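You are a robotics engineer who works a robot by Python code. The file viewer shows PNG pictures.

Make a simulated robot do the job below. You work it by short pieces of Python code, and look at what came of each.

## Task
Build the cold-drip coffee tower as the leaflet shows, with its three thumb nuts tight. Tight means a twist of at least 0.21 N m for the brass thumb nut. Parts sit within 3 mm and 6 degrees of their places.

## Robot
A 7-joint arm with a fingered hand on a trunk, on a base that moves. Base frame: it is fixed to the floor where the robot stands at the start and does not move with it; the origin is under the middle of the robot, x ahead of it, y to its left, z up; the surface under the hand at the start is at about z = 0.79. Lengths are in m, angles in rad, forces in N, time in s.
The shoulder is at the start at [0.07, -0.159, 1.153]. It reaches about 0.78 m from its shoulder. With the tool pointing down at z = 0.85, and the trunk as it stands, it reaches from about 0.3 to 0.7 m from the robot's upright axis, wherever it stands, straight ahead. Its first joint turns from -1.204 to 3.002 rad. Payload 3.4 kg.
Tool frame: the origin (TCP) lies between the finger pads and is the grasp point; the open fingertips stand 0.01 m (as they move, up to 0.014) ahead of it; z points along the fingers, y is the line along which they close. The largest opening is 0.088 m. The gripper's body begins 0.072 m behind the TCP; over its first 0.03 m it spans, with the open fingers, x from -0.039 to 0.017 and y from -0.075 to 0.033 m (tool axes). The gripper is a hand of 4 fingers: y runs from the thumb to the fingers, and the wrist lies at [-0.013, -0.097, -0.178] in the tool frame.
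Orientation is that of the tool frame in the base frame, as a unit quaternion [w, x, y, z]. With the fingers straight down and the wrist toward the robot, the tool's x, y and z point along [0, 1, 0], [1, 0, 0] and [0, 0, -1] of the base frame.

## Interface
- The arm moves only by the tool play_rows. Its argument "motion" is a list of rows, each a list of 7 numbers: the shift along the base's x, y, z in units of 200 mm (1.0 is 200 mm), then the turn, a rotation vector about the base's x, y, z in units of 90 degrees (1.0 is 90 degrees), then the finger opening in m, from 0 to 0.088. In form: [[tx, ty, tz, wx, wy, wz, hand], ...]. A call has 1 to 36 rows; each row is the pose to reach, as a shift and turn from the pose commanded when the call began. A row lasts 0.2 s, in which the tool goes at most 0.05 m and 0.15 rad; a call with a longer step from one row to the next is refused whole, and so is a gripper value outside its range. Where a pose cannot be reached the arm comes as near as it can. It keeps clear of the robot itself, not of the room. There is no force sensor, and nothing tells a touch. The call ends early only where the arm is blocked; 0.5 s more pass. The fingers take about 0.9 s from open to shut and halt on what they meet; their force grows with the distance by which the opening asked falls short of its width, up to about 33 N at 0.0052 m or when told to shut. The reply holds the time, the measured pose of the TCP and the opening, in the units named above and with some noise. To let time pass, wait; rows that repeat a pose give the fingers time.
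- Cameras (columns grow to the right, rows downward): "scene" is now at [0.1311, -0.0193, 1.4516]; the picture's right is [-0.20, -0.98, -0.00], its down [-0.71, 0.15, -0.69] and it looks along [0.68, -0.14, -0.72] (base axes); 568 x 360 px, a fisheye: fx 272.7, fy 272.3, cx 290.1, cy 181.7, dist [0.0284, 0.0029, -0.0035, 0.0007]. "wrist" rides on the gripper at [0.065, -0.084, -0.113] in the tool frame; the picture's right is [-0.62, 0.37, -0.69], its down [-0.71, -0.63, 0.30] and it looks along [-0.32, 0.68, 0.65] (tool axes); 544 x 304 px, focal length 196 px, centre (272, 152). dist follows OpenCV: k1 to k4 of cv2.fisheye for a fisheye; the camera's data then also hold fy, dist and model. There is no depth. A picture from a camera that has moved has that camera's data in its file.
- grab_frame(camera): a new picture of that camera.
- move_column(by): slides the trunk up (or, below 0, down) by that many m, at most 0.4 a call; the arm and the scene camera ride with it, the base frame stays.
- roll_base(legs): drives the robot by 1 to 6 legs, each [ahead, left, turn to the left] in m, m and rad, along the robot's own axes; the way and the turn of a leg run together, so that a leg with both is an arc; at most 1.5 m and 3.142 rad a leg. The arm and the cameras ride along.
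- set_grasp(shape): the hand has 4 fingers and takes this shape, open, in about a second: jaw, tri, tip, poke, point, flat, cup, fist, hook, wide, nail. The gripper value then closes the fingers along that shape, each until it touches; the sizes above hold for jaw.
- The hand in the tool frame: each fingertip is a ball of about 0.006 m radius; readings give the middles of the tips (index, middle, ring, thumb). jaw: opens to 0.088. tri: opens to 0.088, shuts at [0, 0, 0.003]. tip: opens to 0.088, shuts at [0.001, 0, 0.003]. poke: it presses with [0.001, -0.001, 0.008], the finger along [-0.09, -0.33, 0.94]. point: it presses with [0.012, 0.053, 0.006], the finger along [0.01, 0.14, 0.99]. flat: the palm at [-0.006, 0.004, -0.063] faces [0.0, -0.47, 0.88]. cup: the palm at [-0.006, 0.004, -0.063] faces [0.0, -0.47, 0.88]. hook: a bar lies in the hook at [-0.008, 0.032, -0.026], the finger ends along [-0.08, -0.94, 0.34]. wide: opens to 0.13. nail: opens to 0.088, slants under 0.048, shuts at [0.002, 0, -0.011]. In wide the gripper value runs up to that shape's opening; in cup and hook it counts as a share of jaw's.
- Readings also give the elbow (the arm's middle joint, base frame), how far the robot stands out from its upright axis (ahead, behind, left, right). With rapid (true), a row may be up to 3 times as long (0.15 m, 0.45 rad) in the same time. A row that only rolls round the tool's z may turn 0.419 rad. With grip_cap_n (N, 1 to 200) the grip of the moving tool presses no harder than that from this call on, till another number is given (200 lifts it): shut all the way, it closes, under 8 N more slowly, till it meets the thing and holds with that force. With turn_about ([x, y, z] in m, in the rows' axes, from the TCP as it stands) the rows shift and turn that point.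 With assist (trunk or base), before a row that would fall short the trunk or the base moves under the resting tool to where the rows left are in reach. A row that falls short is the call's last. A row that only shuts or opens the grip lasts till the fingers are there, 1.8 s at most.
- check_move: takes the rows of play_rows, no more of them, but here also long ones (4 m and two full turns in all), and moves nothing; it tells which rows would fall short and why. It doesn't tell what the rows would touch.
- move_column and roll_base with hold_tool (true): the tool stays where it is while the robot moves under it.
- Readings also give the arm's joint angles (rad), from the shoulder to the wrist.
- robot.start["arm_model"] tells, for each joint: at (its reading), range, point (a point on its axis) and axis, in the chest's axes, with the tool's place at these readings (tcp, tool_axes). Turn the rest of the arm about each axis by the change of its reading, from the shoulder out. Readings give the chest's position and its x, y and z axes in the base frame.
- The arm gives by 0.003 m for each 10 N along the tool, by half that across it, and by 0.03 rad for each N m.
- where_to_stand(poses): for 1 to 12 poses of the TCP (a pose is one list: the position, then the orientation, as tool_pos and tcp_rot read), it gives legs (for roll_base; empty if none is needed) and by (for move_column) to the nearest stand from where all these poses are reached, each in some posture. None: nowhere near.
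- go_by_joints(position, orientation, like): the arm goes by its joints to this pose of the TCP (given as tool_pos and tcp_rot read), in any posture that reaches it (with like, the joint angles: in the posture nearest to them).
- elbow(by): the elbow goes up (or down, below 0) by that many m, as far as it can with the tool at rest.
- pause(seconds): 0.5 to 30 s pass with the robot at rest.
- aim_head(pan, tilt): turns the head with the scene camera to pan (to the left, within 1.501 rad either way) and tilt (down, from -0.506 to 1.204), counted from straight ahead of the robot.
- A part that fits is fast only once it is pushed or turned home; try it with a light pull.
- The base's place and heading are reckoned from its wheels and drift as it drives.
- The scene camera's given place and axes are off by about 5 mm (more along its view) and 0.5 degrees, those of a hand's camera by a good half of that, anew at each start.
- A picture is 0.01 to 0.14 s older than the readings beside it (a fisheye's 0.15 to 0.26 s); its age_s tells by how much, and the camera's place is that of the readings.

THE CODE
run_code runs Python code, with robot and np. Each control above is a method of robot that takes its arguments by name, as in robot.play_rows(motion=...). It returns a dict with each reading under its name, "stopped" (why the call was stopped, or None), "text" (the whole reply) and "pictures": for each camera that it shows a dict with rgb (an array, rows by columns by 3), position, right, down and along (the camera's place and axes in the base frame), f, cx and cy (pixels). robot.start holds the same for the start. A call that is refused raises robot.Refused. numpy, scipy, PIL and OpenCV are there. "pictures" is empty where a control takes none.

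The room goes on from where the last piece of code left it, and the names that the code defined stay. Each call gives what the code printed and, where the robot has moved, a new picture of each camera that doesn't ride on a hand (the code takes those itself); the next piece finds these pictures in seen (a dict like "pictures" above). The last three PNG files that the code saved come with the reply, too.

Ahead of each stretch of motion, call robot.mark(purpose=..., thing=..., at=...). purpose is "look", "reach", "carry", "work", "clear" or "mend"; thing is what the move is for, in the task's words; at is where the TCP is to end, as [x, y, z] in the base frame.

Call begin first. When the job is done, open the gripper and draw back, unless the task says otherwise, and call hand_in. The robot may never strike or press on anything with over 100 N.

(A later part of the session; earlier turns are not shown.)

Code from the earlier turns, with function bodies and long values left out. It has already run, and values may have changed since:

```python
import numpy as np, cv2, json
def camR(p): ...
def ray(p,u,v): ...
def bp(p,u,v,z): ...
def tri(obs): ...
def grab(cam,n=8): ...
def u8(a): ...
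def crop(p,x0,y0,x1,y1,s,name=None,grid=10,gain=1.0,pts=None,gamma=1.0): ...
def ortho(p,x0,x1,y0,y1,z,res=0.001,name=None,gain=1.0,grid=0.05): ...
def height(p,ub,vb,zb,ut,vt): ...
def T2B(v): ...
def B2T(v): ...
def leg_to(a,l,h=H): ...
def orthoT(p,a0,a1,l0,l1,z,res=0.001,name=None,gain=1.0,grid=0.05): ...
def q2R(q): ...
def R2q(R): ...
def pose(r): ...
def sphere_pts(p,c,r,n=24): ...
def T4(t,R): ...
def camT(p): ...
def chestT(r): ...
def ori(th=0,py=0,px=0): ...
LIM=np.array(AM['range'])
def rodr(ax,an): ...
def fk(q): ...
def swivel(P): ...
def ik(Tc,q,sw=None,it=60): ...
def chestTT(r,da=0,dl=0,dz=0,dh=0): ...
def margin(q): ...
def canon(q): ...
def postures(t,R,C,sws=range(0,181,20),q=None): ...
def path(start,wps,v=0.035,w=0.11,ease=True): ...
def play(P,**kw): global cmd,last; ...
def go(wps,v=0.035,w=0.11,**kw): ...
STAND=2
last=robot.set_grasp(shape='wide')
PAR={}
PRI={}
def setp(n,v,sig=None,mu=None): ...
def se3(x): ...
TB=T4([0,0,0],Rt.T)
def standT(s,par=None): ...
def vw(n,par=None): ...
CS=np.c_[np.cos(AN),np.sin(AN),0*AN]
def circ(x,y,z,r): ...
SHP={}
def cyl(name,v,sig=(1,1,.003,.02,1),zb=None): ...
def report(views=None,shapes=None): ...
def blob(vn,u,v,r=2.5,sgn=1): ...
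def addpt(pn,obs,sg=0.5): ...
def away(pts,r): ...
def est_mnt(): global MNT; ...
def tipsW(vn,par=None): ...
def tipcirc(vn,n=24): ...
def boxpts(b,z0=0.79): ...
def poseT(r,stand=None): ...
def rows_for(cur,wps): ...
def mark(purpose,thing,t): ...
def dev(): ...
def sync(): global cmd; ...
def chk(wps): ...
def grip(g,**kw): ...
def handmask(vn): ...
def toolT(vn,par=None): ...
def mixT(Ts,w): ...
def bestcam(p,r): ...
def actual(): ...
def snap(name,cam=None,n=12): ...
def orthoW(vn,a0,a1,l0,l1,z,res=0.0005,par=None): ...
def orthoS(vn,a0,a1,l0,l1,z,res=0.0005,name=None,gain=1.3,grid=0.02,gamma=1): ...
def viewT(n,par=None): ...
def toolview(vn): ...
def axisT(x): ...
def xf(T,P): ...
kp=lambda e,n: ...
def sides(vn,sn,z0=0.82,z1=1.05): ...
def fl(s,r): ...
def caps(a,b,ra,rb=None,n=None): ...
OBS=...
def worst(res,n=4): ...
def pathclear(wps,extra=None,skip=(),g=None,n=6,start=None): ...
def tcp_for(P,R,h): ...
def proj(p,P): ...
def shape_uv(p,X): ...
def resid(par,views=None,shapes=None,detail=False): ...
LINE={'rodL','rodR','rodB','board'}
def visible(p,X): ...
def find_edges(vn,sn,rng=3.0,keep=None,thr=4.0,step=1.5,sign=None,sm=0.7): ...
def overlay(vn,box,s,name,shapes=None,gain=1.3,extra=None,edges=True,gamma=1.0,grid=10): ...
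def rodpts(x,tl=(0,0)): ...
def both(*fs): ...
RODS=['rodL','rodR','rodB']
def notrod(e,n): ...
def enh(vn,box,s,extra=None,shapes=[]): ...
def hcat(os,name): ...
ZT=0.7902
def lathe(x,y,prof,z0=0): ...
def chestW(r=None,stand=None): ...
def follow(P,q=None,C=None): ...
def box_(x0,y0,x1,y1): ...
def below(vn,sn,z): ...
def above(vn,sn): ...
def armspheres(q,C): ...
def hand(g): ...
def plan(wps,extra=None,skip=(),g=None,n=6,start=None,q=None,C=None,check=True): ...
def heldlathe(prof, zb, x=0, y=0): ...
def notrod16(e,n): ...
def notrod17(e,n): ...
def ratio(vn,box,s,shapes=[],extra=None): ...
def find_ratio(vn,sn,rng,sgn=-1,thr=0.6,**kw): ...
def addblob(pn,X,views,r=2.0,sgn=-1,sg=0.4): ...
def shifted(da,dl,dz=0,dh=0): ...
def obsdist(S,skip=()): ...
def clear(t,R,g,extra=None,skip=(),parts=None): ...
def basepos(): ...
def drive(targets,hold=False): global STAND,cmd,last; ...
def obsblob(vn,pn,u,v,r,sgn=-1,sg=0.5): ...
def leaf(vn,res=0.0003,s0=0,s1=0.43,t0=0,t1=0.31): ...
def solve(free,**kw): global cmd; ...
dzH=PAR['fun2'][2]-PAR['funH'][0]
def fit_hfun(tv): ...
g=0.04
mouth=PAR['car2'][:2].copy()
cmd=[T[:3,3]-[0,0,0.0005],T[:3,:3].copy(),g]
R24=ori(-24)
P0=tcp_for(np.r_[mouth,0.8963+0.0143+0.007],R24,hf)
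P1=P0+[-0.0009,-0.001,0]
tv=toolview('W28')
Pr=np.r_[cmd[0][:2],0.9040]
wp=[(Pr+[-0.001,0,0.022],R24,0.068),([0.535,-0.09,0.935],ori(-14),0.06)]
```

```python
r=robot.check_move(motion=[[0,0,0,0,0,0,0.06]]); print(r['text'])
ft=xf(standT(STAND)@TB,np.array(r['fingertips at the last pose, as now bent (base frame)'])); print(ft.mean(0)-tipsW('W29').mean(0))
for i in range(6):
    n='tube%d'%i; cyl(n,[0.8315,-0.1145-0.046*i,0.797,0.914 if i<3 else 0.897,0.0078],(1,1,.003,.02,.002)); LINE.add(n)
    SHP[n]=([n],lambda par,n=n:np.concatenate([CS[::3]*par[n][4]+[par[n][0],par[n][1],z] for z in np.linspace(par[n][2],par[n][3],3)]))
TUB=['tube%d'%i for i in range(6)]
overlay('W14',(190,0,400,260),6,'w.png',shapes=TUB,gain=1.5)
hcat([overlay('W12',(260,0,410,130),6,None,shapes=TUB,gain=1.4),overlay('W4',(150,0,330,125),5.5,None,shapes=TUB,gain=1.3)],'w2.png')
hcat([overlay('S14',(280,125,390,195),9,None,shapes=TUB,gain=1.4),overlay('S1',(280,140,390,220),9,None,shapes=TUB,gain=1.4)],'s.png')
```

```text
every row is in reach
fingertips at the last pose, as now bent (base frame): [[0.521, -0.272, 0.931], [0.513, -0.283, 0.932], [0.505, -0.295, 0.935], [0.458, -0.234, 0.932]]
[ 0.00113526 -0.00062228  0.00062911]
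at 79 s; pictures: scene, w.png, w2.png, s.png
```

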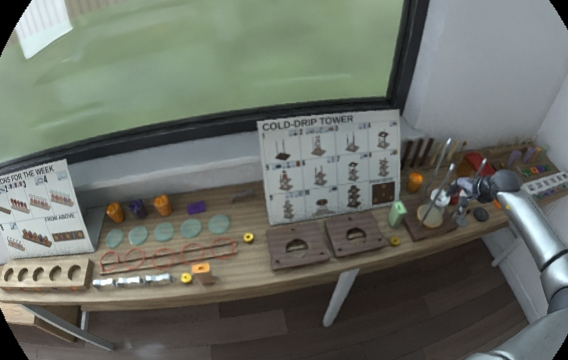

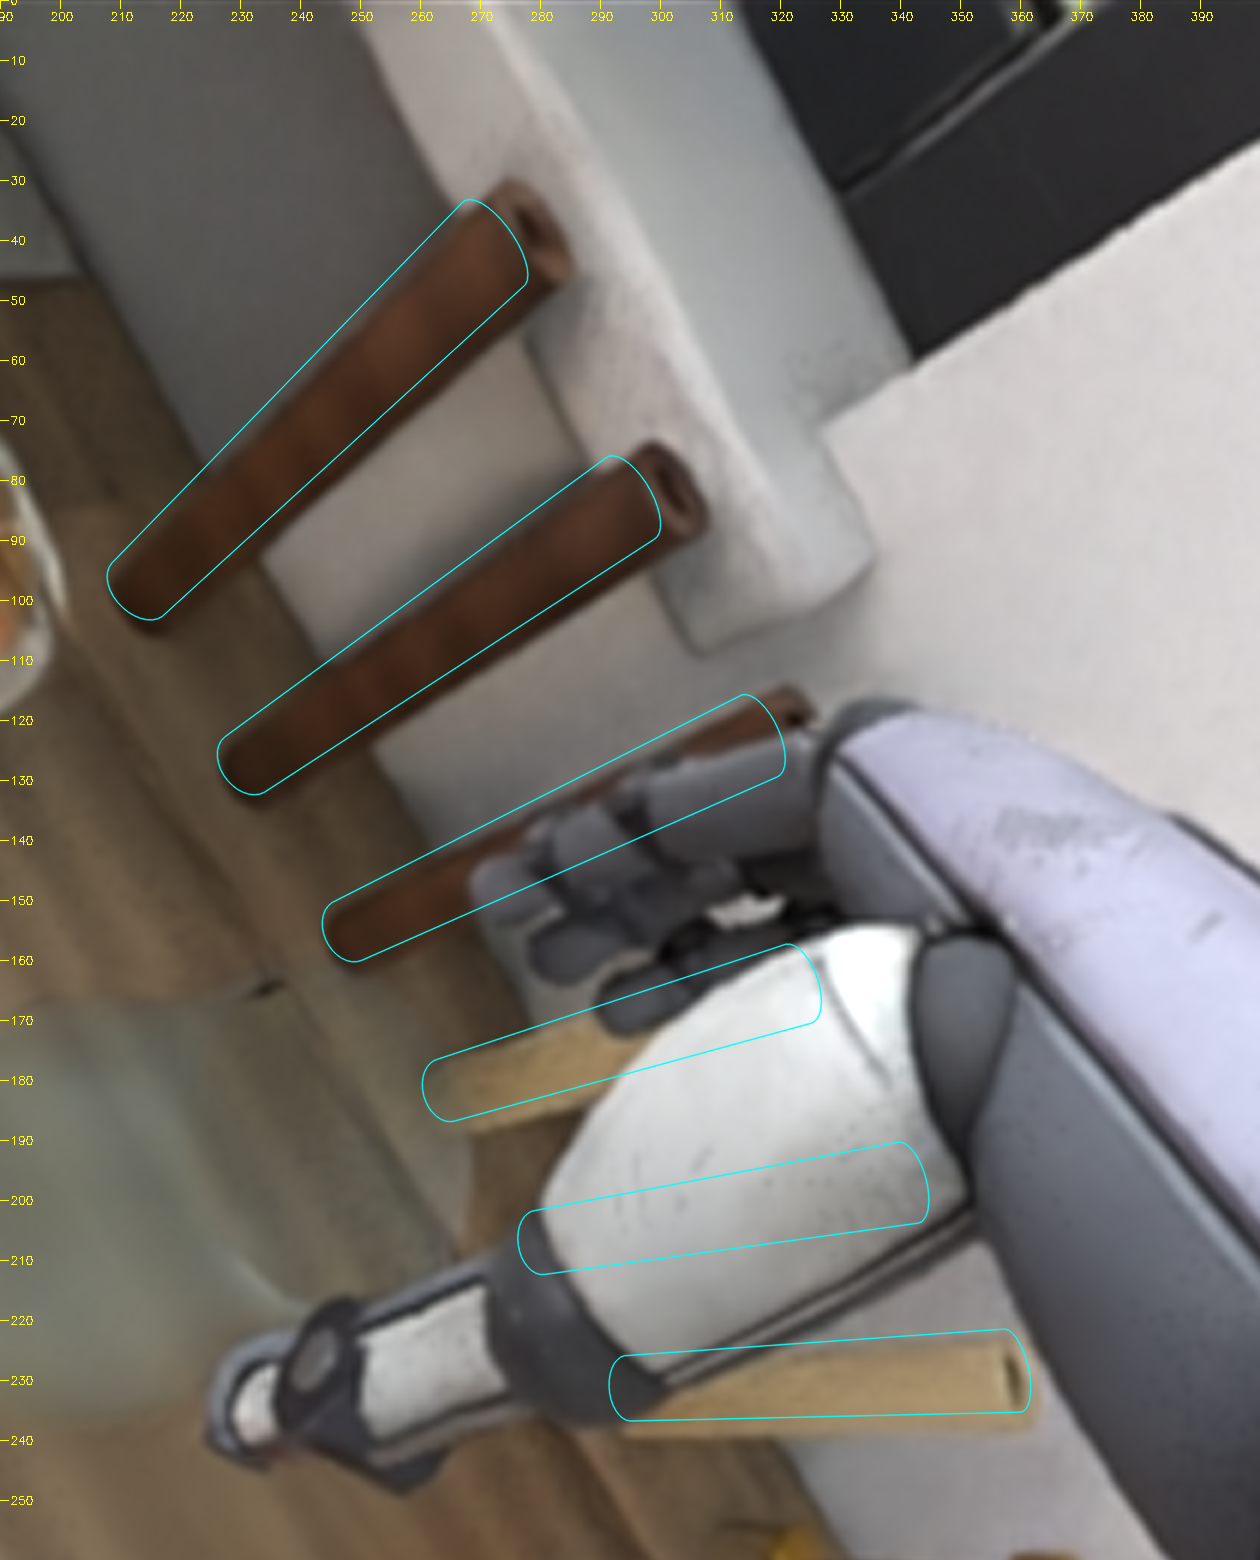

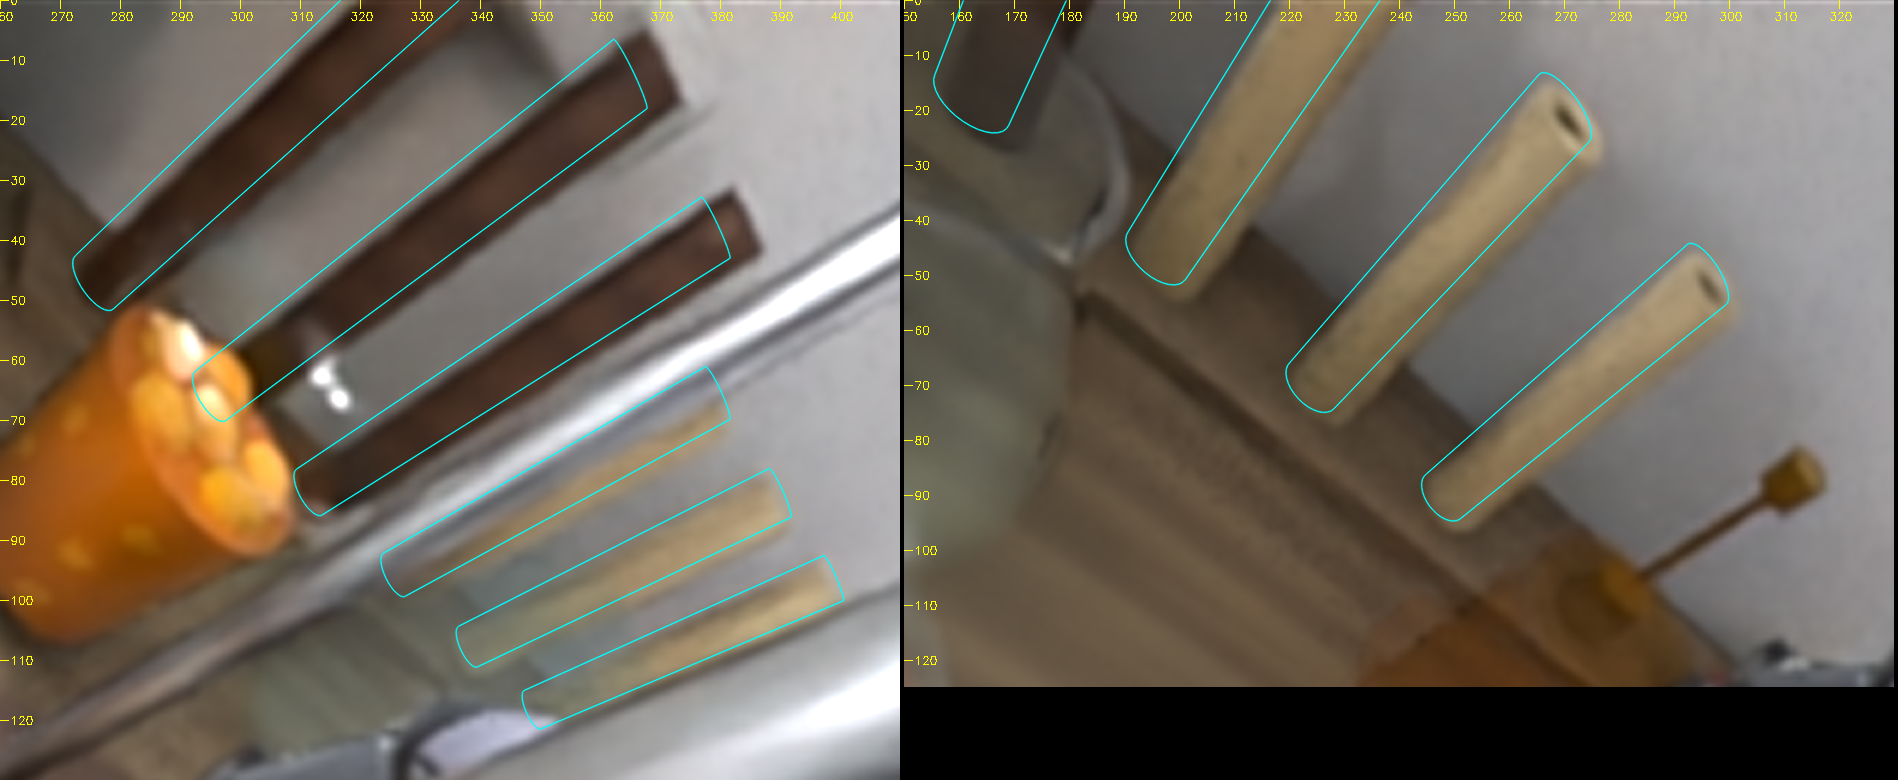

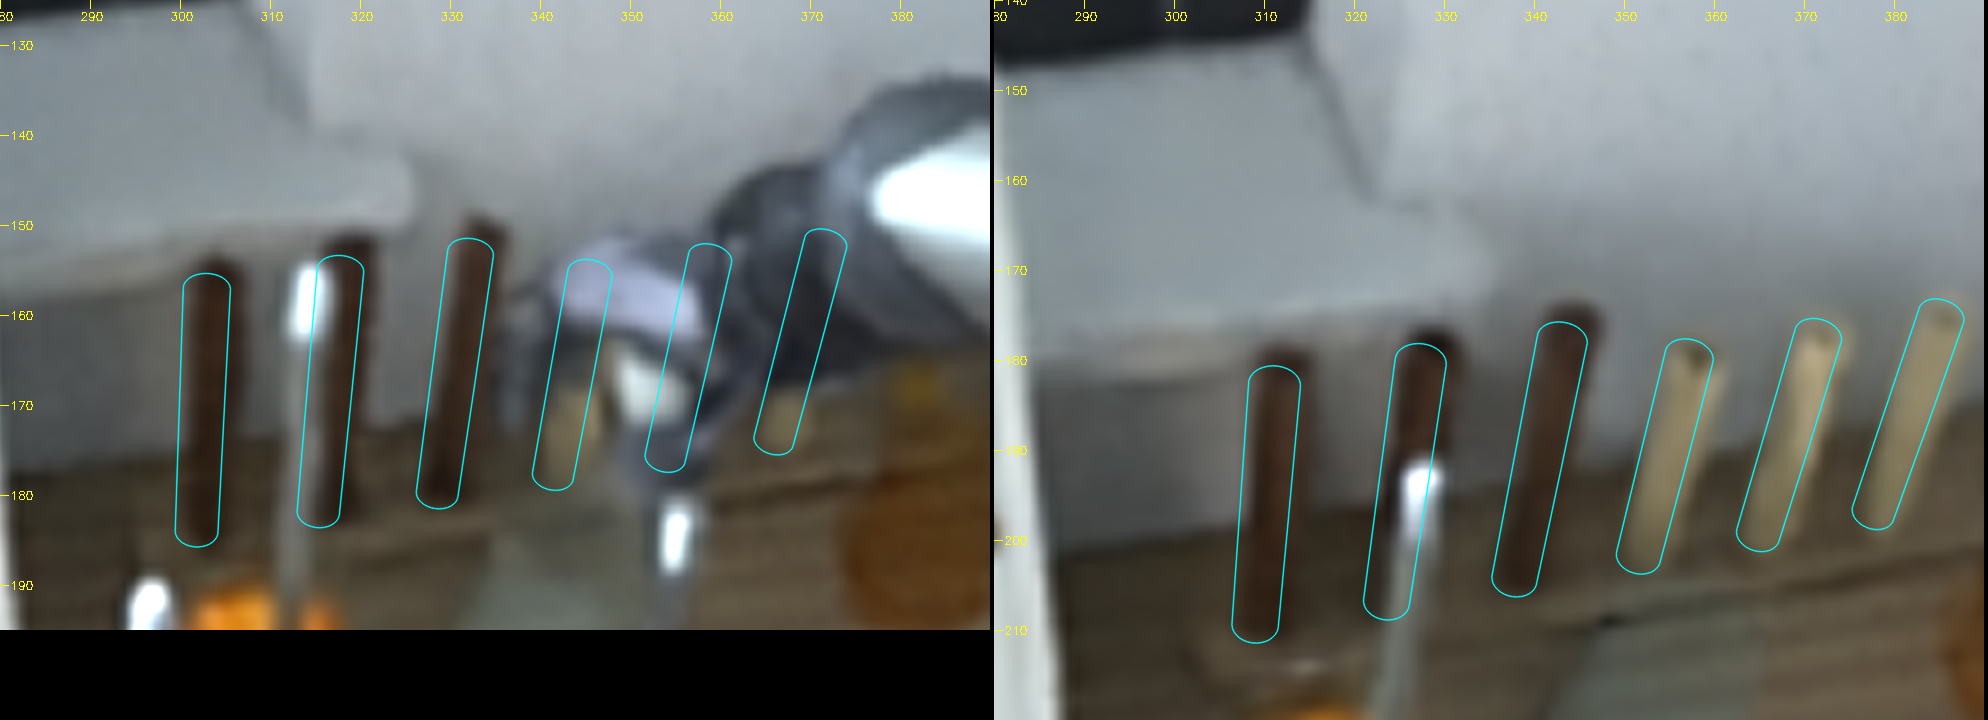

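```python
T=toolT('W29'); cmd=[T[:3,3].copy(),T[:3,:3].copy(),0.06]
for i,n in enumerate(TUB):
    PAR[n][1]-=0.0025; PAR[n][3]=0.919 if i<3 else 0.8965; PAR[n][4]=0.008; PRI[n]=(PAR[n].copy(),np.array([1,1,.003,.02,.0004]))
DK=(1,1,1); LT=(-1,-0.7,0.3)
nh=lambda e,n:~((e[:,0]>262)&(e[:,1]>123-(e[:,0]-325)*0.38))
for rng in(2.0,1.2):
    for i in(0,1): find_edges('W14',TUB[i],rng,sign=DK,thr=5)
    find_edges('W14',TUB[2],rng,sign=DK,thr=5,keep=nh); find_edges('W14',TUB[5],rng,sign=LT,thr=4,keep=lambda e,n:e[:,0]>305)
    for i in(0,1,2):
        find_edges('W12',TUB[i],rng,sign=DK,thr=6,keep=lambda e,n:(e[:,0]>318)|(e[:,1]<45)); find_edges('W11',TUB[i],rng,sign=DK,thr=6,keep=lambda e,n,i=i:(i!=1)&(e[:,0]>322))
        find_edges('W0',TUB[i],rng,sign=DK,thr=5)
        for v in('W3','W2'): find_edges(v,TUB[i],rng,sign=DK,thr=5)
    for i in(3,4,5):
        for v in('W0','W2','W3','W4'): find_edges(v,TUB[i],rng,sign=LT,thr=4)
    solve(TUB,shapes=TUB,show=rng<2)
report(shapes=TUB)
print('sill corner low',tri([(vw('W14'),307,109.5),(vw('W0'),272,64)]))
print('sill back',tri([(vw('W14'),336,92),(vw('S14'),325.5,143.5),(vw('S1'),334,165)]))
print('sill front top',tri([(vw('W14'),323,88),(vw('S14'),325,149.5),(vw('S1'),335.5,172)]))
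print('wall foot',bp(vw('W14'),234,93,ZT),bp(vw('W4'),245,66,ZT))
ex=[[a,l,z] for a,z in((0.86,0.91),(0.86,0.885)) for l in np.arange(-0.19,-0.05,0.005)]
hcat([overlay('W14',(190,0,350,130),6,None,shapes=TUB,gain=1.5,extra=ex),overlay('W0',(200,10,300,120),7,None,shapes=TUB,gain=1.5,extra=ex)],'w.png')
```

```text
tube0 [ 0.8315 -0.1178  0.7966  0.9199  0.0086] sd [0.2 0.1 0.3 0.3 0.1]
tube1 [ 0.8318 -0.1636  0.7965  0.9199  0.0085] sd [0.2 0.1 0.4 0.3 0.1]
tube2 [ 0.8318 -0.2096  0.7963  0.9198  0.0085] sd [0.2 0.1 0.4 0.3 0.1]
tube3 [ 0.8289 -0.2549  0.7984  0.899   0.008 ] sd [0.6 0.1 0.7 0.6 0.1]
tube4 [ 0.8301 -0.301   0.7978  0.8979  0.0081] sd [0.5 0.1 0.7 0.4 0.1]
tube5 [ 0.8282 -0.3459  0.7996  0.8991  0.008 ] sd [0.2 0.1 0.5 0.3 0.1]
cost 423 n 2145
('W14', 'tube0') 126 mean -0.04 mad 0.12; ('W14', 'tube1') 114 mean 0.02 mad 0.26; ('W14', 'tube2') 74 mean 0.18 mad 0.18; ('W14', 'tube5') 65 mean 0.12 mad 0.25; ('W12', 'tube0') 81 mean -0.07 mad 0.20; ('W11', 'tube0') 73 mean 0.06 mad 0.31; ('W0', 'tube0') 64 mean -0.07 mad 0.11; ('W3', 'tube0') 13 mean 0.11 mad 0.24; ('W2', 'tube0') 18 mean -0.12 mad 0.18; ('W12', 'tube1') 100 mean -0.08 mad 0.16; ('W0', 'tube1') 62 mean -0.08 mad 0.16; ('W3', 'tube1') 48 mean -0.04 mad 0.27; ('W2', 'tube1') 45 mean -0.13 mad 0.17; ('W12', 'tube2') 114 mean 0.02 mad 0.21; ('W11', 'tube2') 103 mean 0.05 mad 0.18; ('W0', 'tube2') 56 mean -0.07 mad 0.18; ('W3', 'tube2') 71 mean -0.00 mad 0.12; ('W2', 'tube2') 73 mean 0.01 mad 0.13; ('W0', 'tube3') 40 mean -0.07 mad 0.25; ('W2', 'tube3') 58 mean -0.09 mad 0.30; ('W3', 'tube3') 80 mean 0.03 mad 0.22; ('W4', 'tube3') 83 mean 0.02 mad 0.21; ('W0', 'tube4') 48 mean -0.09 mad 0.21; ('W2', 'tube4') 58 mean 0.03 mad 0.16; ('W3', 'tube4') 74 mean 0.16 mad 0.16; ('W4', 'tube4') 112 mean -0.01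 mad 0.26; ('W0', 'tube5') 36 mean 0.17 mad 0.17; ('W2', 'tube5') 54 mean -0.10 mad 0.23; ('W3', 'tube5') 68 mean 0.05 mad 0.30; ('W4', 'tube5') 104 mean 0.09 mad 0.23; 
sill corner low (array([ 0.87267048, -0.19070303,  0.89818465]), [array([ 4.3, -3.4]), array([-1.8,  1.6])])
sill back (array([ 0.86055471, -0.18956173,  0.93531076]), [array([-0.8,  0.3]), array([-0.8, -1.1]), array([0.9, 0.9])])
sill front top (array([ 0.83055761, -0.18034823,  0.93718091]), [array([0.8, 1. ]), array([-0.2, -1.1]), array([-0.2,  1.3])])
wall foot [ 0.88096015 -0.11436478  0.7902    ] [ 0.88413702 -0.32725175  0.7902    ]
at 79 s; pictures: w.png
```

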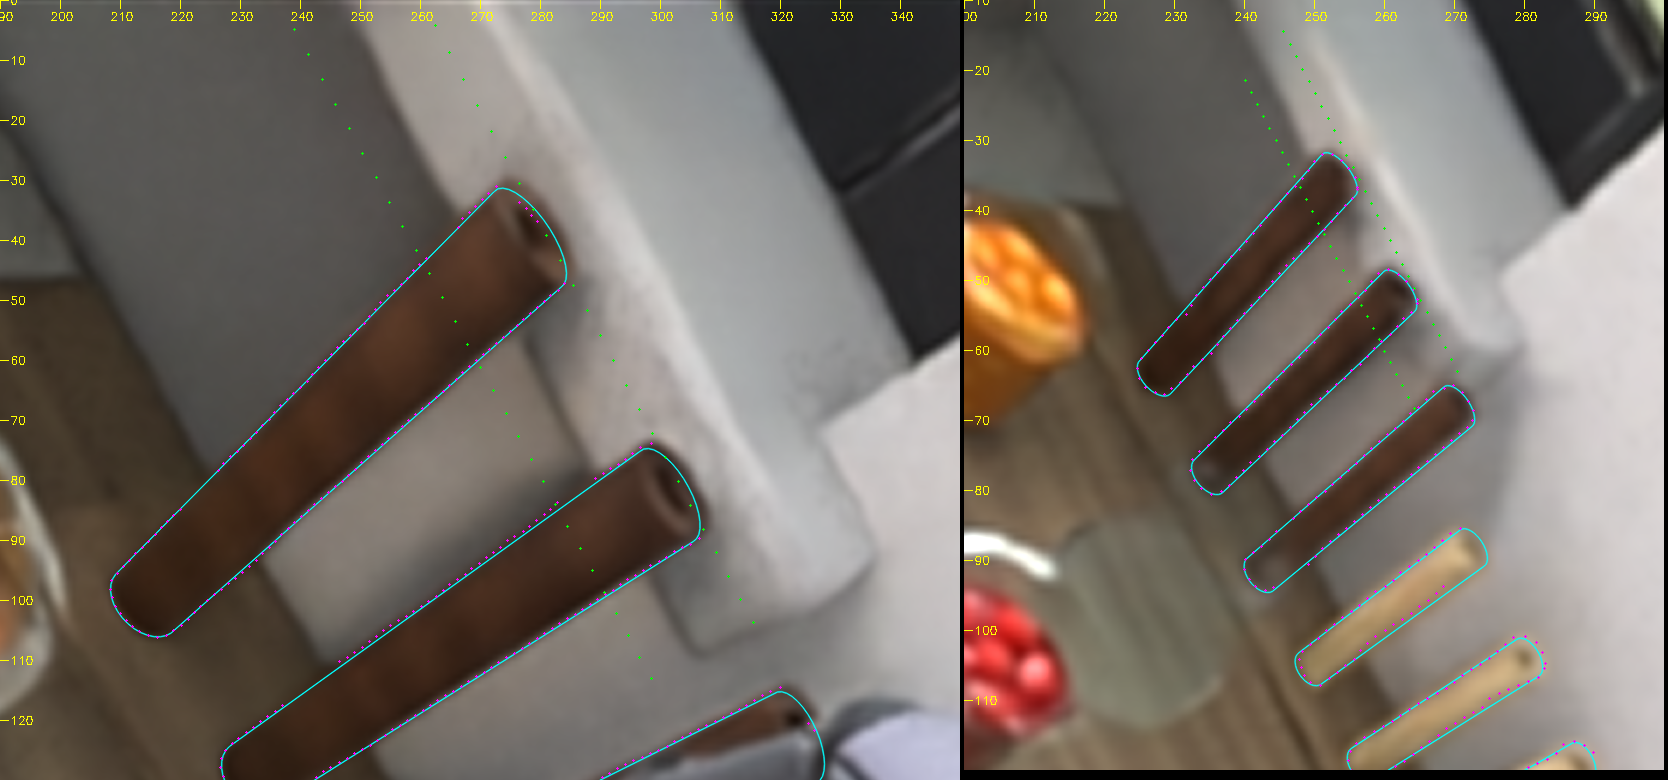

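```python
def az_ray(vn,u,v):
    p=vw(vn); d=ray(p,u,v); o=p['position']; return o[[0,2]],d[[0,2]]/np.linalg.norm(d[[0,2]])
def tri_az(obs):
    A=np.zeros((2,2)); b=np.zeros(2)
    for o in obs:
        p,d=az_ray(*o); M=np.eye(2)-np.outer(d,d); A+=M; b+=M@p
    X=np.linalg.solve(A,b); return X.round(4),[round(1000*float(np.cross(az_ray(*o)[1],X-az_ray(*o)[0])),1) for o in obs]
ex=[[a,l,z] for a,z in((0.845,0.932),(0.845,0.902)) for l in np.arange(-0.187,0.0,0.006)]
hcat([overlay('W11',(310,0,400,70),7,None,shapes=[],gain=1.4,extra=ex),overlay('W25',(260,0,350,70),7,None,shapes=[],gain=1.4,extra=ex),overlay('W12',(310,0,400,70),7,None,shapes=[],gain=1.4,extra=ex)],'w.png')
hcat([overlay('W14',(230,0,350,120),6,None,shapes=[],gain=1.4,extra=ex),overlay('W0',(220,0,300,80),8,None,shapes=[],gain=1.4,extra=ex),overlay('S1',(280,150,345,200),9,None,shapes=[],gain=1.4,extra=ex)],'w2.png')
```

```text
at 79 s; pictures: w.png, w2.png
```

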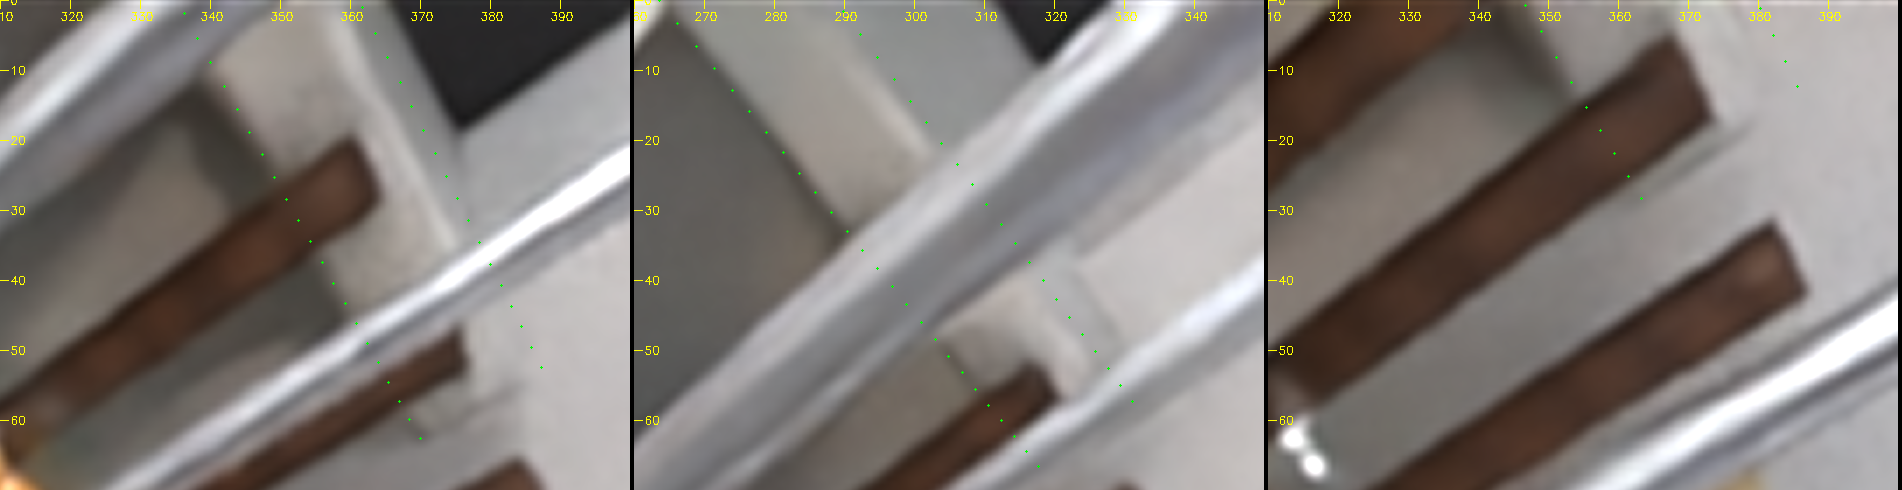

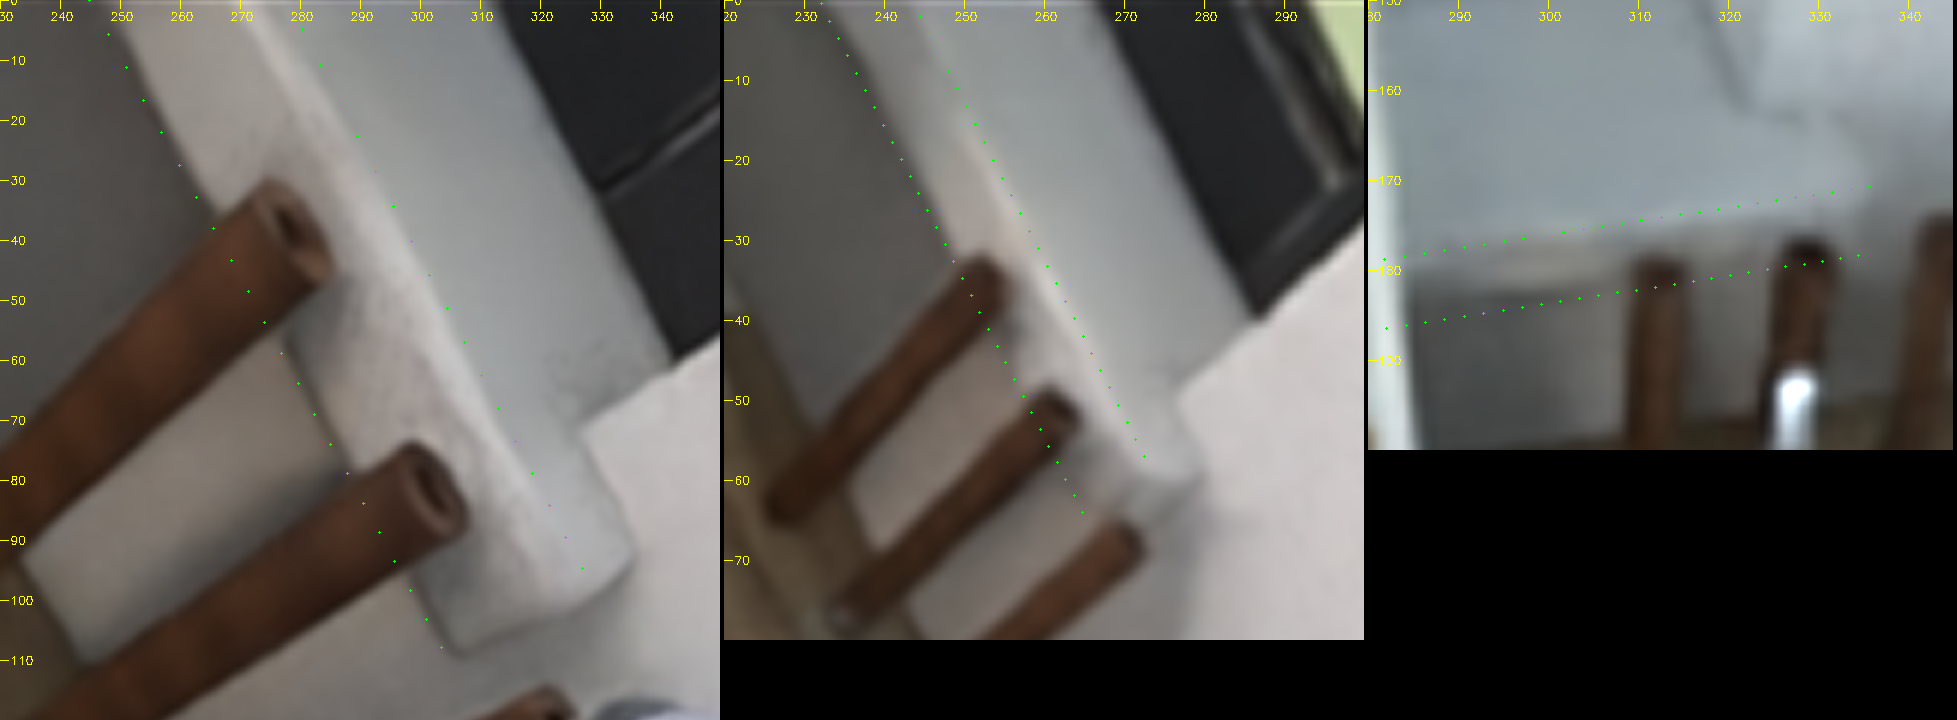

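```python
for i in range(6):
    OBS.pop('sp%d'%i,None); OBS['tube%d'%i]=(0.8317,-0.1178-0.0459*i,0.0085,0.920 if i<3 else 0.897)
OBS['sill']=(0.847,1.0,-0.19,1.5,0.90,0.93); OBS['wall']=(0.88,1.5,-2,2,0,3); OBS['car']=(0.5986,-0.092,0.030,0.905); OBS['valve']=(0.833,-0.40,0.008,0.89)
for n,xy in(('rodL',(0.5695,-0.032)),('rodR',(0.5695,-0.1525)),('rodB',(0.659,-0.0922))): OBS[n]=(*xy,0.004,1.07)
def oriS(yaw,ph):   # fingers point along yaw, ph deg from straight down; thumb on the right, camera below
    return ori(90+yaw,-ph)
R=oriS(0,50); print(R.round(2))
PH=52
for nm,P,skip,g_ in[('tube%d'%i,[0.8317,OBS['tube%d'%i][1],0.903],['tube%d'%j for j in range(i,3)],0.03) for i in(2,1,0)]+[('tube0first',[0.8317,-0.1178,0.903],['tube0'],0.03)]+[(n,[*OBS[n][:2],0.93],[n],0.03) for n in RODS]:
    print(nm)
    for yaw in range(-40,71,15):
        print('   ',yaw,worst(clear(np.array(P),oriS(yaw,PH),g_,skip=skip),3))
```

```text
[[-0.64  0.    0.77]
 [ 0.    1.   -0.  ]
 [-0.77  0.   -0.64]]
tube2
    -40 [('fing/tube1', -10.1), ('fing/sill', -8.7), ('thumb/tube3', 16.3)]
    -25 [('fing/tube1', -12.4), ('fing/sill', -9.8), ('thumb/tube3', 12.3)]
    -10 [('fing/sill', -7.0), ('fing/tube1', -5.1), ('thumb/tube3', 10.2)]
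    5 [('fing/sill', -4.9), ('fing/tube1', 1.0), ('thumb/tube3', 10.5)]
    20 [('fing/sill', 1.4), ('fing/tube1', 4.1), ('thumb/tube3', 11.0)]
    35 [('fing/tube1', 5.0), ('fing/sill', 8.2), ('thumb/tube3', 11.9)]
    50 [('fing/tube1', 6.4), ('thumb/tube3', 13.7), ('cam/tube5', 14.7)]
    65 [('wrist/wall', -25.5), ('cam/wall', 4.7), ('fing/tube1', 11.1)]
tube1
    -40 [('fing/sill', -15.7), ('fing/tube0', -10.1), ('wrist/rodB', 15.2)]
    -25 [('fing/sill', -14.1), ('fing/tube0', -12.4), ('thumb/sill', 15.7)]
    -10 [('fing/sill', -10.1), ('fing/tube0', -5.1), ('thumb/sill', 10.4)]
    5 [('fing/sill', -4.9), ('fing/tube0', 1.0), ('thumb/sill', 4.9)]
    20 [('thumb/sill', -0.4), ('fing/sill', 1.4), ('fing/tube0', 4.1)]
    35 [('thumb/sill', -5.0), ('fing/tube0', 5.0), ('fing/sill', 8.2)]
    50 [('thumb/sill', -8.8), ('fing/tube0', 6.4), ('cam/tube5', 13.2)]
    65 [('wrist/wall', -25.5), ('thumb/sill', -10.1), ('cam/wall', 4.7)]
tube0
    -40 [('wrist/rodB', -28.8), ('fing/sill', -15.7), ('cam/rodB', -10.0)]
    -25 [('fing/sill', -14.1), ('wrist/rodB', 12.2), ('thumb/sill', 15.7)]
    -10 [('fing/sill', -10.1), ('thumb/sill', 10.4), ('fing/wall', 22.9)]
    5 [('fing/sill', -4.9), ('thumb/sill', 4.9), ('fing/wall', 28.1)]
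    20 [('thumb/sill', -0.4), ('fing/sill', 1.4), ('thumb/wall', 32.6)]
    35 [('thumb/sill', -5.0), ('fing/sill', 8.2), ('thumb/wall', 28.0)]
    50 [('thumb/sill', -8.8), ('cam/tube4', 13.2), ('cam/tube3', 14.7)]
    65 [('wrist/wall', -25.5), ('thumb/sill', -10.1), ('cam/wall', 4.7)]
tube0first
    -40 [('wrist/rodB', -28.8), ('fing/sill', -15.7), ('cam/rodB', -10.0)]
    -25 [('fing/sill', -14.1), ('thumb/tube1', 11.7), ('wrist/rodB', 12.2)]
    -10 [('fing/sill', -10.1), ('thumb/tube1', 9.5), ('thumb/sill', 10.4)]
    5 [('fing/sill', -4.9), ('thumb/sill', 4.9), ('thumb/tube1', 8.0)]
    20 [('thumb/sill', -0.4), ('fing/sill', 1.4), ('thumb/tube1', 3.6)]
    35 [('thumb/sill', -5.0), ('thumb/tube1', -2.4), ('fing/sill', 8.2)]
    50 [('thumb/sill', -8.8), ('thumb/tube1', -4.5), ('cam/tube4', 13.2)]
    65 [('wrist/wall', -25.5), ('thumb/sill', -10.1), ('thumb/tube1', -3.1)]
rodL
    -40 [('thumb/car', 31.0), ('fing/car', 46.3), ('fing/green', 59.0)]
    -25 [('thumb/car', 27.1), ('fing/car', 50.2), ('fing/green', 59.8)]
    -10 [('thumb/car', 24.0), ('fing/car', 52.8), ('fing/green', 61.6)]
    5 [('thumb/car', 22.2), ('fing/car', 54.4), ('wrist/rodR', 63.5)]
    20 [('thumb/car', 21.5), ('wrist/rodR', 36.9), ('palm/rodR', 53.8)]
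    35 [('wrist/rodR', 6.6), ('thumb/car', 21.9), ('palm/rodR', 34.7)]
    50 [('wrist/rodR', -24.1), ('cam/rodR', 4.4), ('palm/rodR', 14.4)]
    65 [('wrist/rodR', -20.7), ('palm/rodR', 3.5), ('cam/rodR', 5.1)]
rodR
    -40 [('fing/car', 19.6), ('thumb/car', 55.6), ('palm/car', 56.6)]
    -25 [('fing/car', 19.6), ('thumb/car', 55.8), ('palm/car', 63.2)]
    -10 [('fing/car', 20.7), ('thumb/car', 55.0), ('fing/rodL', 67.2)]
    5 [('fing/car', 23.1), ('thumb/car', 53.1), ('fing/rodL', 70.1)]
    20 [('fing/car', 26.6), ('thumb/car', 50.4), ('fing/rodL', 75.2)]
    35 [('fing/car', 31.0), ('thumb/car', 46.9), ('thumb/berry', 78.6)]
    50 [('fing/car', 35.7), ('thumb/car', 42.8), ('thumb/berry', 78.9)]
    65 [('thumb/car', 38.3), ('fing/car', 39.8), ('thumb/berry', 80.4)]
rodB
    -40 [('wrist/rodL', 8.7), ('palm/rodL', 11.1), ('thumb/car', 24.7)]
    -25 [('wrist/rodR', 12.0), ('palm/rodL', 25.9), ('thumb/car', 27.7)]
    -10 [('wrist/rodR', -15.9), ('palm/rodR', 11.0), ('cam/rodR', 11.1)]
    5 [('wrist/rodR', -31.8), ('palm/rodR', -7.9), ('cam/rodR', -4.8)]
    20 [('wrist/rodR', -5.4), ('palm/rodR', 1.0), ('cam/rodR', 23.3)]
    35 [('palm/rodR', 19.0), ('fing/car', 21.1), ('wrist/rodR', 21.2)]
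    50 [('fing/car', 18.6), ('palm/rodR', 30.7), ('fing/rodR', 40.7)]
    65 [('fing/car', 16.9), ('palm/rodR', 36.4), ('fing/rodR', 39.7)]
at 79 s; pictures: none, as the robot has not moved
```

```python
for th in(-22,-28,-35):
    plan([([0.49,-0.09,0.945],ori(th),0.05)])
def ikbest(t,R,C,sws=range(-20,121,10)):
    Tc=np.linalg.inv(C)@T4(t,R); out=[]
    q=np.array([2.0,0.5,0.2,1.5,0,0.3,0.])
    for s in sws:
        q,e=ik(Tc,q,np.radians(s),100)
        if e>1e-3: continue
        z=max(canon(q)[:2],key=margin); out.append((s,z))
    return out
def standC(a,l,dz=0,h=0):
    return T4([a,l,1.154+dz],rodr([0,0,1],h))
PH=55
for a,l in((0.16,-0.02),(0.16,0.06),(0.19,0.04)):
    print('stand',a,l)
    for nm,t,R in(('pick2',[0.832,-0.21,0.90],oriS(25,PH)),('pick0',[0.832,-0.118,0.90],oriS(10,PH)),('topL',[0.57,-0.032,1.18],oriS(15,PH)),('botL',[0.57,-0.032,0.92],oriS(15,PH)),('topR',[0.57,-0.152,1.18],oriS(25,PH)),('botR',[0.57,-0.152,0.92],oriS(25,PH)),('topB',[0.659,-0.092,1.18],oriS(42,PH)),('botB',[0.659,-0.092,0.92],oriS(42,PH))):
        o=ikbest(np.array(t),R,standC(a,l))
        print('  ',nm,' '.join('%d:%.2f'%(s,margin(z)) for s,z in o[::2]),[z.round(2) for s,z in o if s==70])
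```

```text
[('fing/rodR', 16.2), ('fing/car', 22.2), ('palm/rodR', 22.8), ('palm/rodL', 41.4), ('fing/rodL', 45.3), ('thumb/rodL', 47.9)] | margin [ 1.02  0.69  1.36  0.84  1.4   1.07 -0.  ] | q [ 1.94  1.87  1.2   1.68  1.31  0.94 -2.9 ] sw 94 | every row is in reach
[('fing/rodR', 15.4), ('fing/car', 22.2), ('palm/rodR', 22.8), ('palm/rodL', 41.5), ('fing/rodL', 45.5), ('thumb/rodL', 47.7)] | margin [1.03 0.7  1.36 0.81 1.41 1.04 0.01] | q [ 1.94  1.87  1.21  1.71  1.22  0.97 -2.73] sw 94 | every row is in reach
[('fing/rodR', 14.6), ('fing/car', 22.1), ('palm/rodR', 22.5), ('palm/rodL', 41.2), ('fing/rodL', 45.6), ('thumb/rodL', 47.1)] | margin [1.03 0.7  1.36 0.77 1.42 1.   0.03] | q [ 1.93  1.86  1.2   1.74  1.12  1.01 -2.54] sw 94 | every row is in reach
stand 0.16 -0.02
   pick2 -20:0.52 0:0.52 20:0.52 40:0.18 60:0.04 80:0.14 100:0.39 120:0.30 [array([ 1.39,  0.59,  1.27,  0.55, -0.11, -1.14, -2.92])]
   pick0 -20:0.33 0:0.52 20:0.72 40:0.62 60:0.04 80:0.51 100:0.72 120:0.29 [array([ 1.51,  0.69,  1.16,  1.18, -0.08, -0.4 , -2.72])]
   topL -20:-1.80 0:-1.80 20:-1.84 40:-1.94 60:0.01 80:0.15 100:0.15 120:-0.01 [array([2.75, 1.06, 0.88, 2.36, 2.02, 0.43, 2.18])]
   botL -20:0.02 0:0.12 20:0.12 40:0.12 60:0.12 80:-0.11 100:0.12 120:0.05 [array([ 1.84,  1.03,  0.77,  2.39, -0.28,  0.34, -2.63])]
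   topR -20:-0.02 0:-1.98 20:-1.87 40:-1.78 60:-1.72 80:-1.71 100:0.33 120:-0.48 [array([-2.85,  1.06, -0.02,  2.18,  3.05,  0.76,  0.87])]
   botR -20:0.30 0:0.30 20:0.30 40:0.30 60:0.01 80:0.30 100:-0.57 120:-0.46 [array([ 2.49,  1.42,  0.14,  2.21, -0.3 , -0.38, -2.87])]
   topB -20:0.22 0:0.19 20:0.17 40:0.22 60:0.37 80:0.71 100:0.78 120:0.20 [array([ 2.46,  0.94,  0.83,  1.69, -0.09, -0.99, -2.42])]
   botB -20:0.31 0:0.57 20:0.69 40:0.29 60:-0.10 80:0.29 100:0.53 120:0.03 [array([ 1.69,  1.01,  1.02,  1.72, -0.21, -0.7 , -2.9 ])]
stand 0.16 0.06
   pick2  []
   pick0 -20:0.50 0:0.67 20:0.84 40:0.42 60:0.06 80:0.36 100:0.59 120:0.20 [array([ 1.48,  0.79,  1.2 ,  1.06, -0.08, -0.61, -2.79])]
   topL -20:-1.95 0:-1.84 20:-1.77 40:-1.73 60:-1.74 80:-1.89 100:0.18 120:-0.31 [array([-2.94,  1.09,  0.19,  2.34,  2.7 ,  0.49,  1.39])]
   botL -20:0.15 0:0.15 20:0.15 40:0.15 60:0.15 80:0.15 100:-0.28 120:-0.51 [array([ 2.17,  1.33,  0.42,  2.37, -0.68,  0.03, -2.37])]
   topR -20:0.13 0:-0.07 20:-1.92 40:-1.77 60:-1.62 80:-1.44 100:-0.90 120:-0.14 [array([-2.69,  1.02, -0.31,  2.02,  3.12,  1.01,  0.67])]
   botR -20:0.47 0:0.47 20:0.43 40:0.25 60:-0.12 80:-0.14 100:-0.20 120:-0.22 [array([-2.62,  1.45, -1.01,  2.04,  2.83,  0.67,  0.21])]
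   topB -20:0.18 0:0.24 20:0.18 40:0.18 60:0.27 80:0.56 100:0.70 120:0.17 [array([ 2.58,  1.01,  0.64,  1.57, -0.05, -1.2 , -2.55])]
   botB -20:0.48 0:0.71 20:0.50 40:0.13 60:-0.11 80:0.18 100:0.34 120:-0.16 [array([ 1.69,  1.14,  1.02,  1.6 , -0.24, -0.93, -2.96])]
stand 0.19 0.04
   pick2 -20:0.53 0:0.60 20:0.51 40:0.14 60:-0.01 80:0.10 100:0.41 120:0.21 [array([ 1.38,  0.75,  1.29,  0.63, -0.13, -1.21, -2.96])]
   pick0 -20:0.43 0:0.64 20:0.86 40:0.57 60:-0.02 80:0.43 100:0.60 120:0.14 [array([ 1.53,  0.88,  1.15,  1.3 , -0.09, -0.46, -2.79])]
   topL -20:-1.80 0:-1.71 20:-1.65 40:-1.63 60:-1.65 80:-1.81 100:0.06 120:-0.34 [array([-2.85,  1.1 ,  0.19,  2.45,  2.59,  0.46,  1.58])]
   botL -20:0.03 0:0.03 20:0.03 40:0.03 60:0.03 80:0.03 100:-0.29 120:-0.51 [array([ 2.18,  1.32,  0.36,  2.48, -0.42,  0.15, -2.67])]
   topR -20:0.05 0:-0.16 20:-1.82 40:-1.66 60:-1.49 80:-1.26 100:-0.66 120:0.19 [array([-2.54,  0.97, -0.41,  2.16, -3.14,  0.96,  0.69])]
   botR -20:0.33 0:0.33 20:0.33 40:0.14 60:-1.81 80:-0.30 100:-0.07 120:-0.13 [array([-2.3 ,  1.39, -1.36,  2.18,  2.78,  0.6 ,  0.22])]
   topB -20:0.21 0:0.14 20:0.07 40:0.05 60:0.13 80:0.42 100:0.77 120:0.07 [array([ 2.73,  1.05,  0.53,  1.75, -0.04, -1.11, -2.51])]
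   botB -20:0.44 0:0.70 20:0.55 40:0.20 60:-0.13 80:0.22 100:0.23 120:-0.25 [array([ 1.77,  1.2 ,  0.93,  1.77, -0.26, -0.82, -2.95])]
at 79 s; pictures: scene
```

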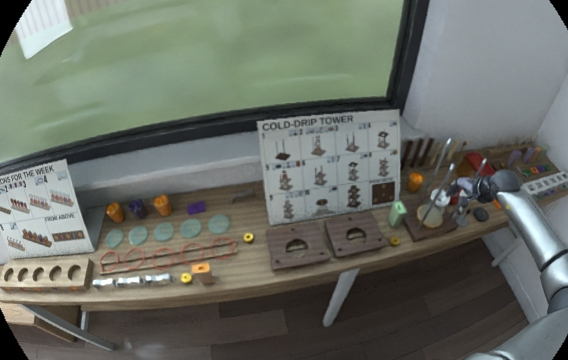

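```python
def bodydist(q):
    T,P,_=fk(q); S=np.r_[caps(P[5],P[3],0.042,0.05,8),caps(P[3],P[1]*0.5+P[3]*0.5,0.052,0.052,4)]
    X=S[:,:3]; d1=np.hypot(np.hypot(X[:,0],X[:,1]),np.maximum(X[:,2]-0.03,0))-0.11; d2=np.linalg.norm(X-[0.05,0,0.31],axis=1)-0.125
    return float((np.minimum(d1,d2)-S[:,3]).min())
def ikfast(Tc,q):
    for _ in range(6):
        T,P,AX=fk(q); e=np.r_[Tc[:3,3]-T[:3,3],0.2*cv2.Rodrigues(Tc[:3,:3]@T[:3,:3].T)[0].ravel()]
        if e@e<1e-8: break
        J=np.vstack([np.cross(AX,T[:3,3]-P).T,0.2*AX.T]); dq=J.T@np.linalg.solve(J@J.T+1e-5*np.eye(6),e); q=q+dq*min(1,0.3/abs(dq).max())
    return q,np.sqrt(e@e)
def simulate(P,C,q):
    Ci=np.linalg.inv(C); Q=[]; em=0; bd=9
    for i,(t,R,g_) in enumerate(P):
        q,e=ikfast(Ci@T4(t,R),q); Q.append(q); em=max(em,e)
        if i%2==0: bd=min(bd,bodydist(q))
    Q=np.array(Q); return Q,np.minimum(Q-LIM[:,0],LIM[:,1]-Q).min(0),em,bd
def cycle(ti,rod,yp,yr,PH=55):
    tp=np.array([0.8317,OBS['tube%d'%ti][1],0.90]); rp=np.array(OBS[rod][:2]); Rp=oriS(yp,PH); Rr=oriS(yr,PH); zh=np.array([np.cos(np.radians(yr)),np.sin(np.radians(yr)),0])
    return [(tp+[-0.05,-0.02,0.03],Rp,.03),(tp,Rp,.03),(tp+[-0.005,0,0.04],Rp,.03),(np.array([0.73,-0.2,1.17]),Rr,.03),(np.r_[rp,1.19],Rr,.03),(np.r_[rp,0.93],Rr,.03),(np.r_[rp,0.95]-0.04*zh,Rr,.03),(np.array([0.6,-0.23,1.0]),oriS(20,PH),.03)]
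W=cycle(2,'rodB',20,42)+cycle(1,'rodL',10,15)+cycle(0,'rodR',10,20)
Pth=path(W[0],W[1:],0.04,0.15,ease=False); print(len(Pth))
import itertools,time
t0=time.time(); res=[]
for a,l,dz in itertools.product((0.13,0.16,0.19),(-0.16,-0.10,-0.04),(0,0.06)):
    C=standC(a,l,dz)
    for s,z in ikbest(W[0][0],W[0][1],C,(0,30,60,100)):
        Q,m,em,bd=simulate(Pth,C,z); res.append((round(m.min(),2),a,l,dz,s,m.round(2),round(em,3),round(bd,3)))
for r in sorted([r for r in res if r[6]<0.002],key=lambda r:-r[0])[:14]: print(r)
print(time.time()-t0)
```

```text
86
(np.float64(0.08), 0.13, -0.16, 0, 60, array([0.15, 0.68, 1.32, 0.08, 1.73, 0.88, 0.08]), np.float64(0.0), 0.086)
(np.float64(0.06), 0.13, -0.1, 0, 60, array([0.08, 0.86, 1.4 , 0.06, 2.07, 0.75, 0.06]), np.float64(0.0), 0.103)
(np.float64(0.06), 0.13, -0.1, 0, 100, array([0.62, 0.89, 0.63, 0.06, 0.08, 0.61, 0.47]), np.float64(0.0), 0.129)
(np.float64(0.05), 0.16, -0.1, 0.06, 100, array([0.18, 0.93, 0.58, 0.05, 0.1 , 0.74, 0.05]), np.float64(0.0), 0.121)
(np.float64(0.04), 0.13, -0.04, 0, 100, array([0.74, 0.88, 0.61, 0.04, 0.28, 0.46, 0.28]), np.float64(0.0), 0.131)
(np.float64(0.01), 0.16, -0.04, 0.06, 100, array([0.59, 0.85, 0.52, 0.01, 0.01, 0.6 , 0.22]), np.float64(0.0), 0.129)
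(np.float64(-0.03), 0.16, -0.16, 0, 60, array([ 0.06,  0.66,  1.4 , -0.03,  1.68,  0.97,  0.03]), np.float64(0.0), 0.07)
(np.float64(-0.05), 0.16, -0.1, 0, 100, array([ 0.88,  0.96,  0.55, -0.05,  0.02,  0.65,  0.59]), np.float64(0.0), 0.121)
(np.float64(-0.06), 0.19, -0.1, 0.06, 100, array([ 0.95,  0.92,  0.48, -0.06,  0.53,  0.77,  0.09]), np.float64(0.0), 0.093)
(np.float64(-0.07), 0.13, -0.1, 0.06, 60, array([ 0.26,  0.74,  1.18,  0.15,  1.68,  0.84, -0.07]), np.float64(0.0), 0.11)
(np.float64(-0.07), 0.16, -0.04, 0, 100, array([ 0.97,  0.78,  0.51, -0.07,  0.18,  0.51,  0.46]), np.float64(0.0), 0.137)
(np.float64(-0.1), 0.13, -0.1, 0.06, 0, array([-0.1 , -0.06,  2.07,  0.15,  0.84,  0.48,  1.89]), np.float64(0.0), -0.037)
(np.float64(-0.1), 0.19, -0.04, 0.06, 100, array([ 1.19,  0.78,  0.38, -0.1 ,  0.14,  0.63,  0.26]), np.float64(0.001), 0.116)
(np.float64(-0.13), 0.13, -0.16, 0, 100, array([-0.13,  0.46,  0.64,  0.08, -0.01,  0.73,  0.58]), np.float64(0.0), 0.067)
3.384049415588379
at 79 s; pictures: none, as the robot has not moved
```

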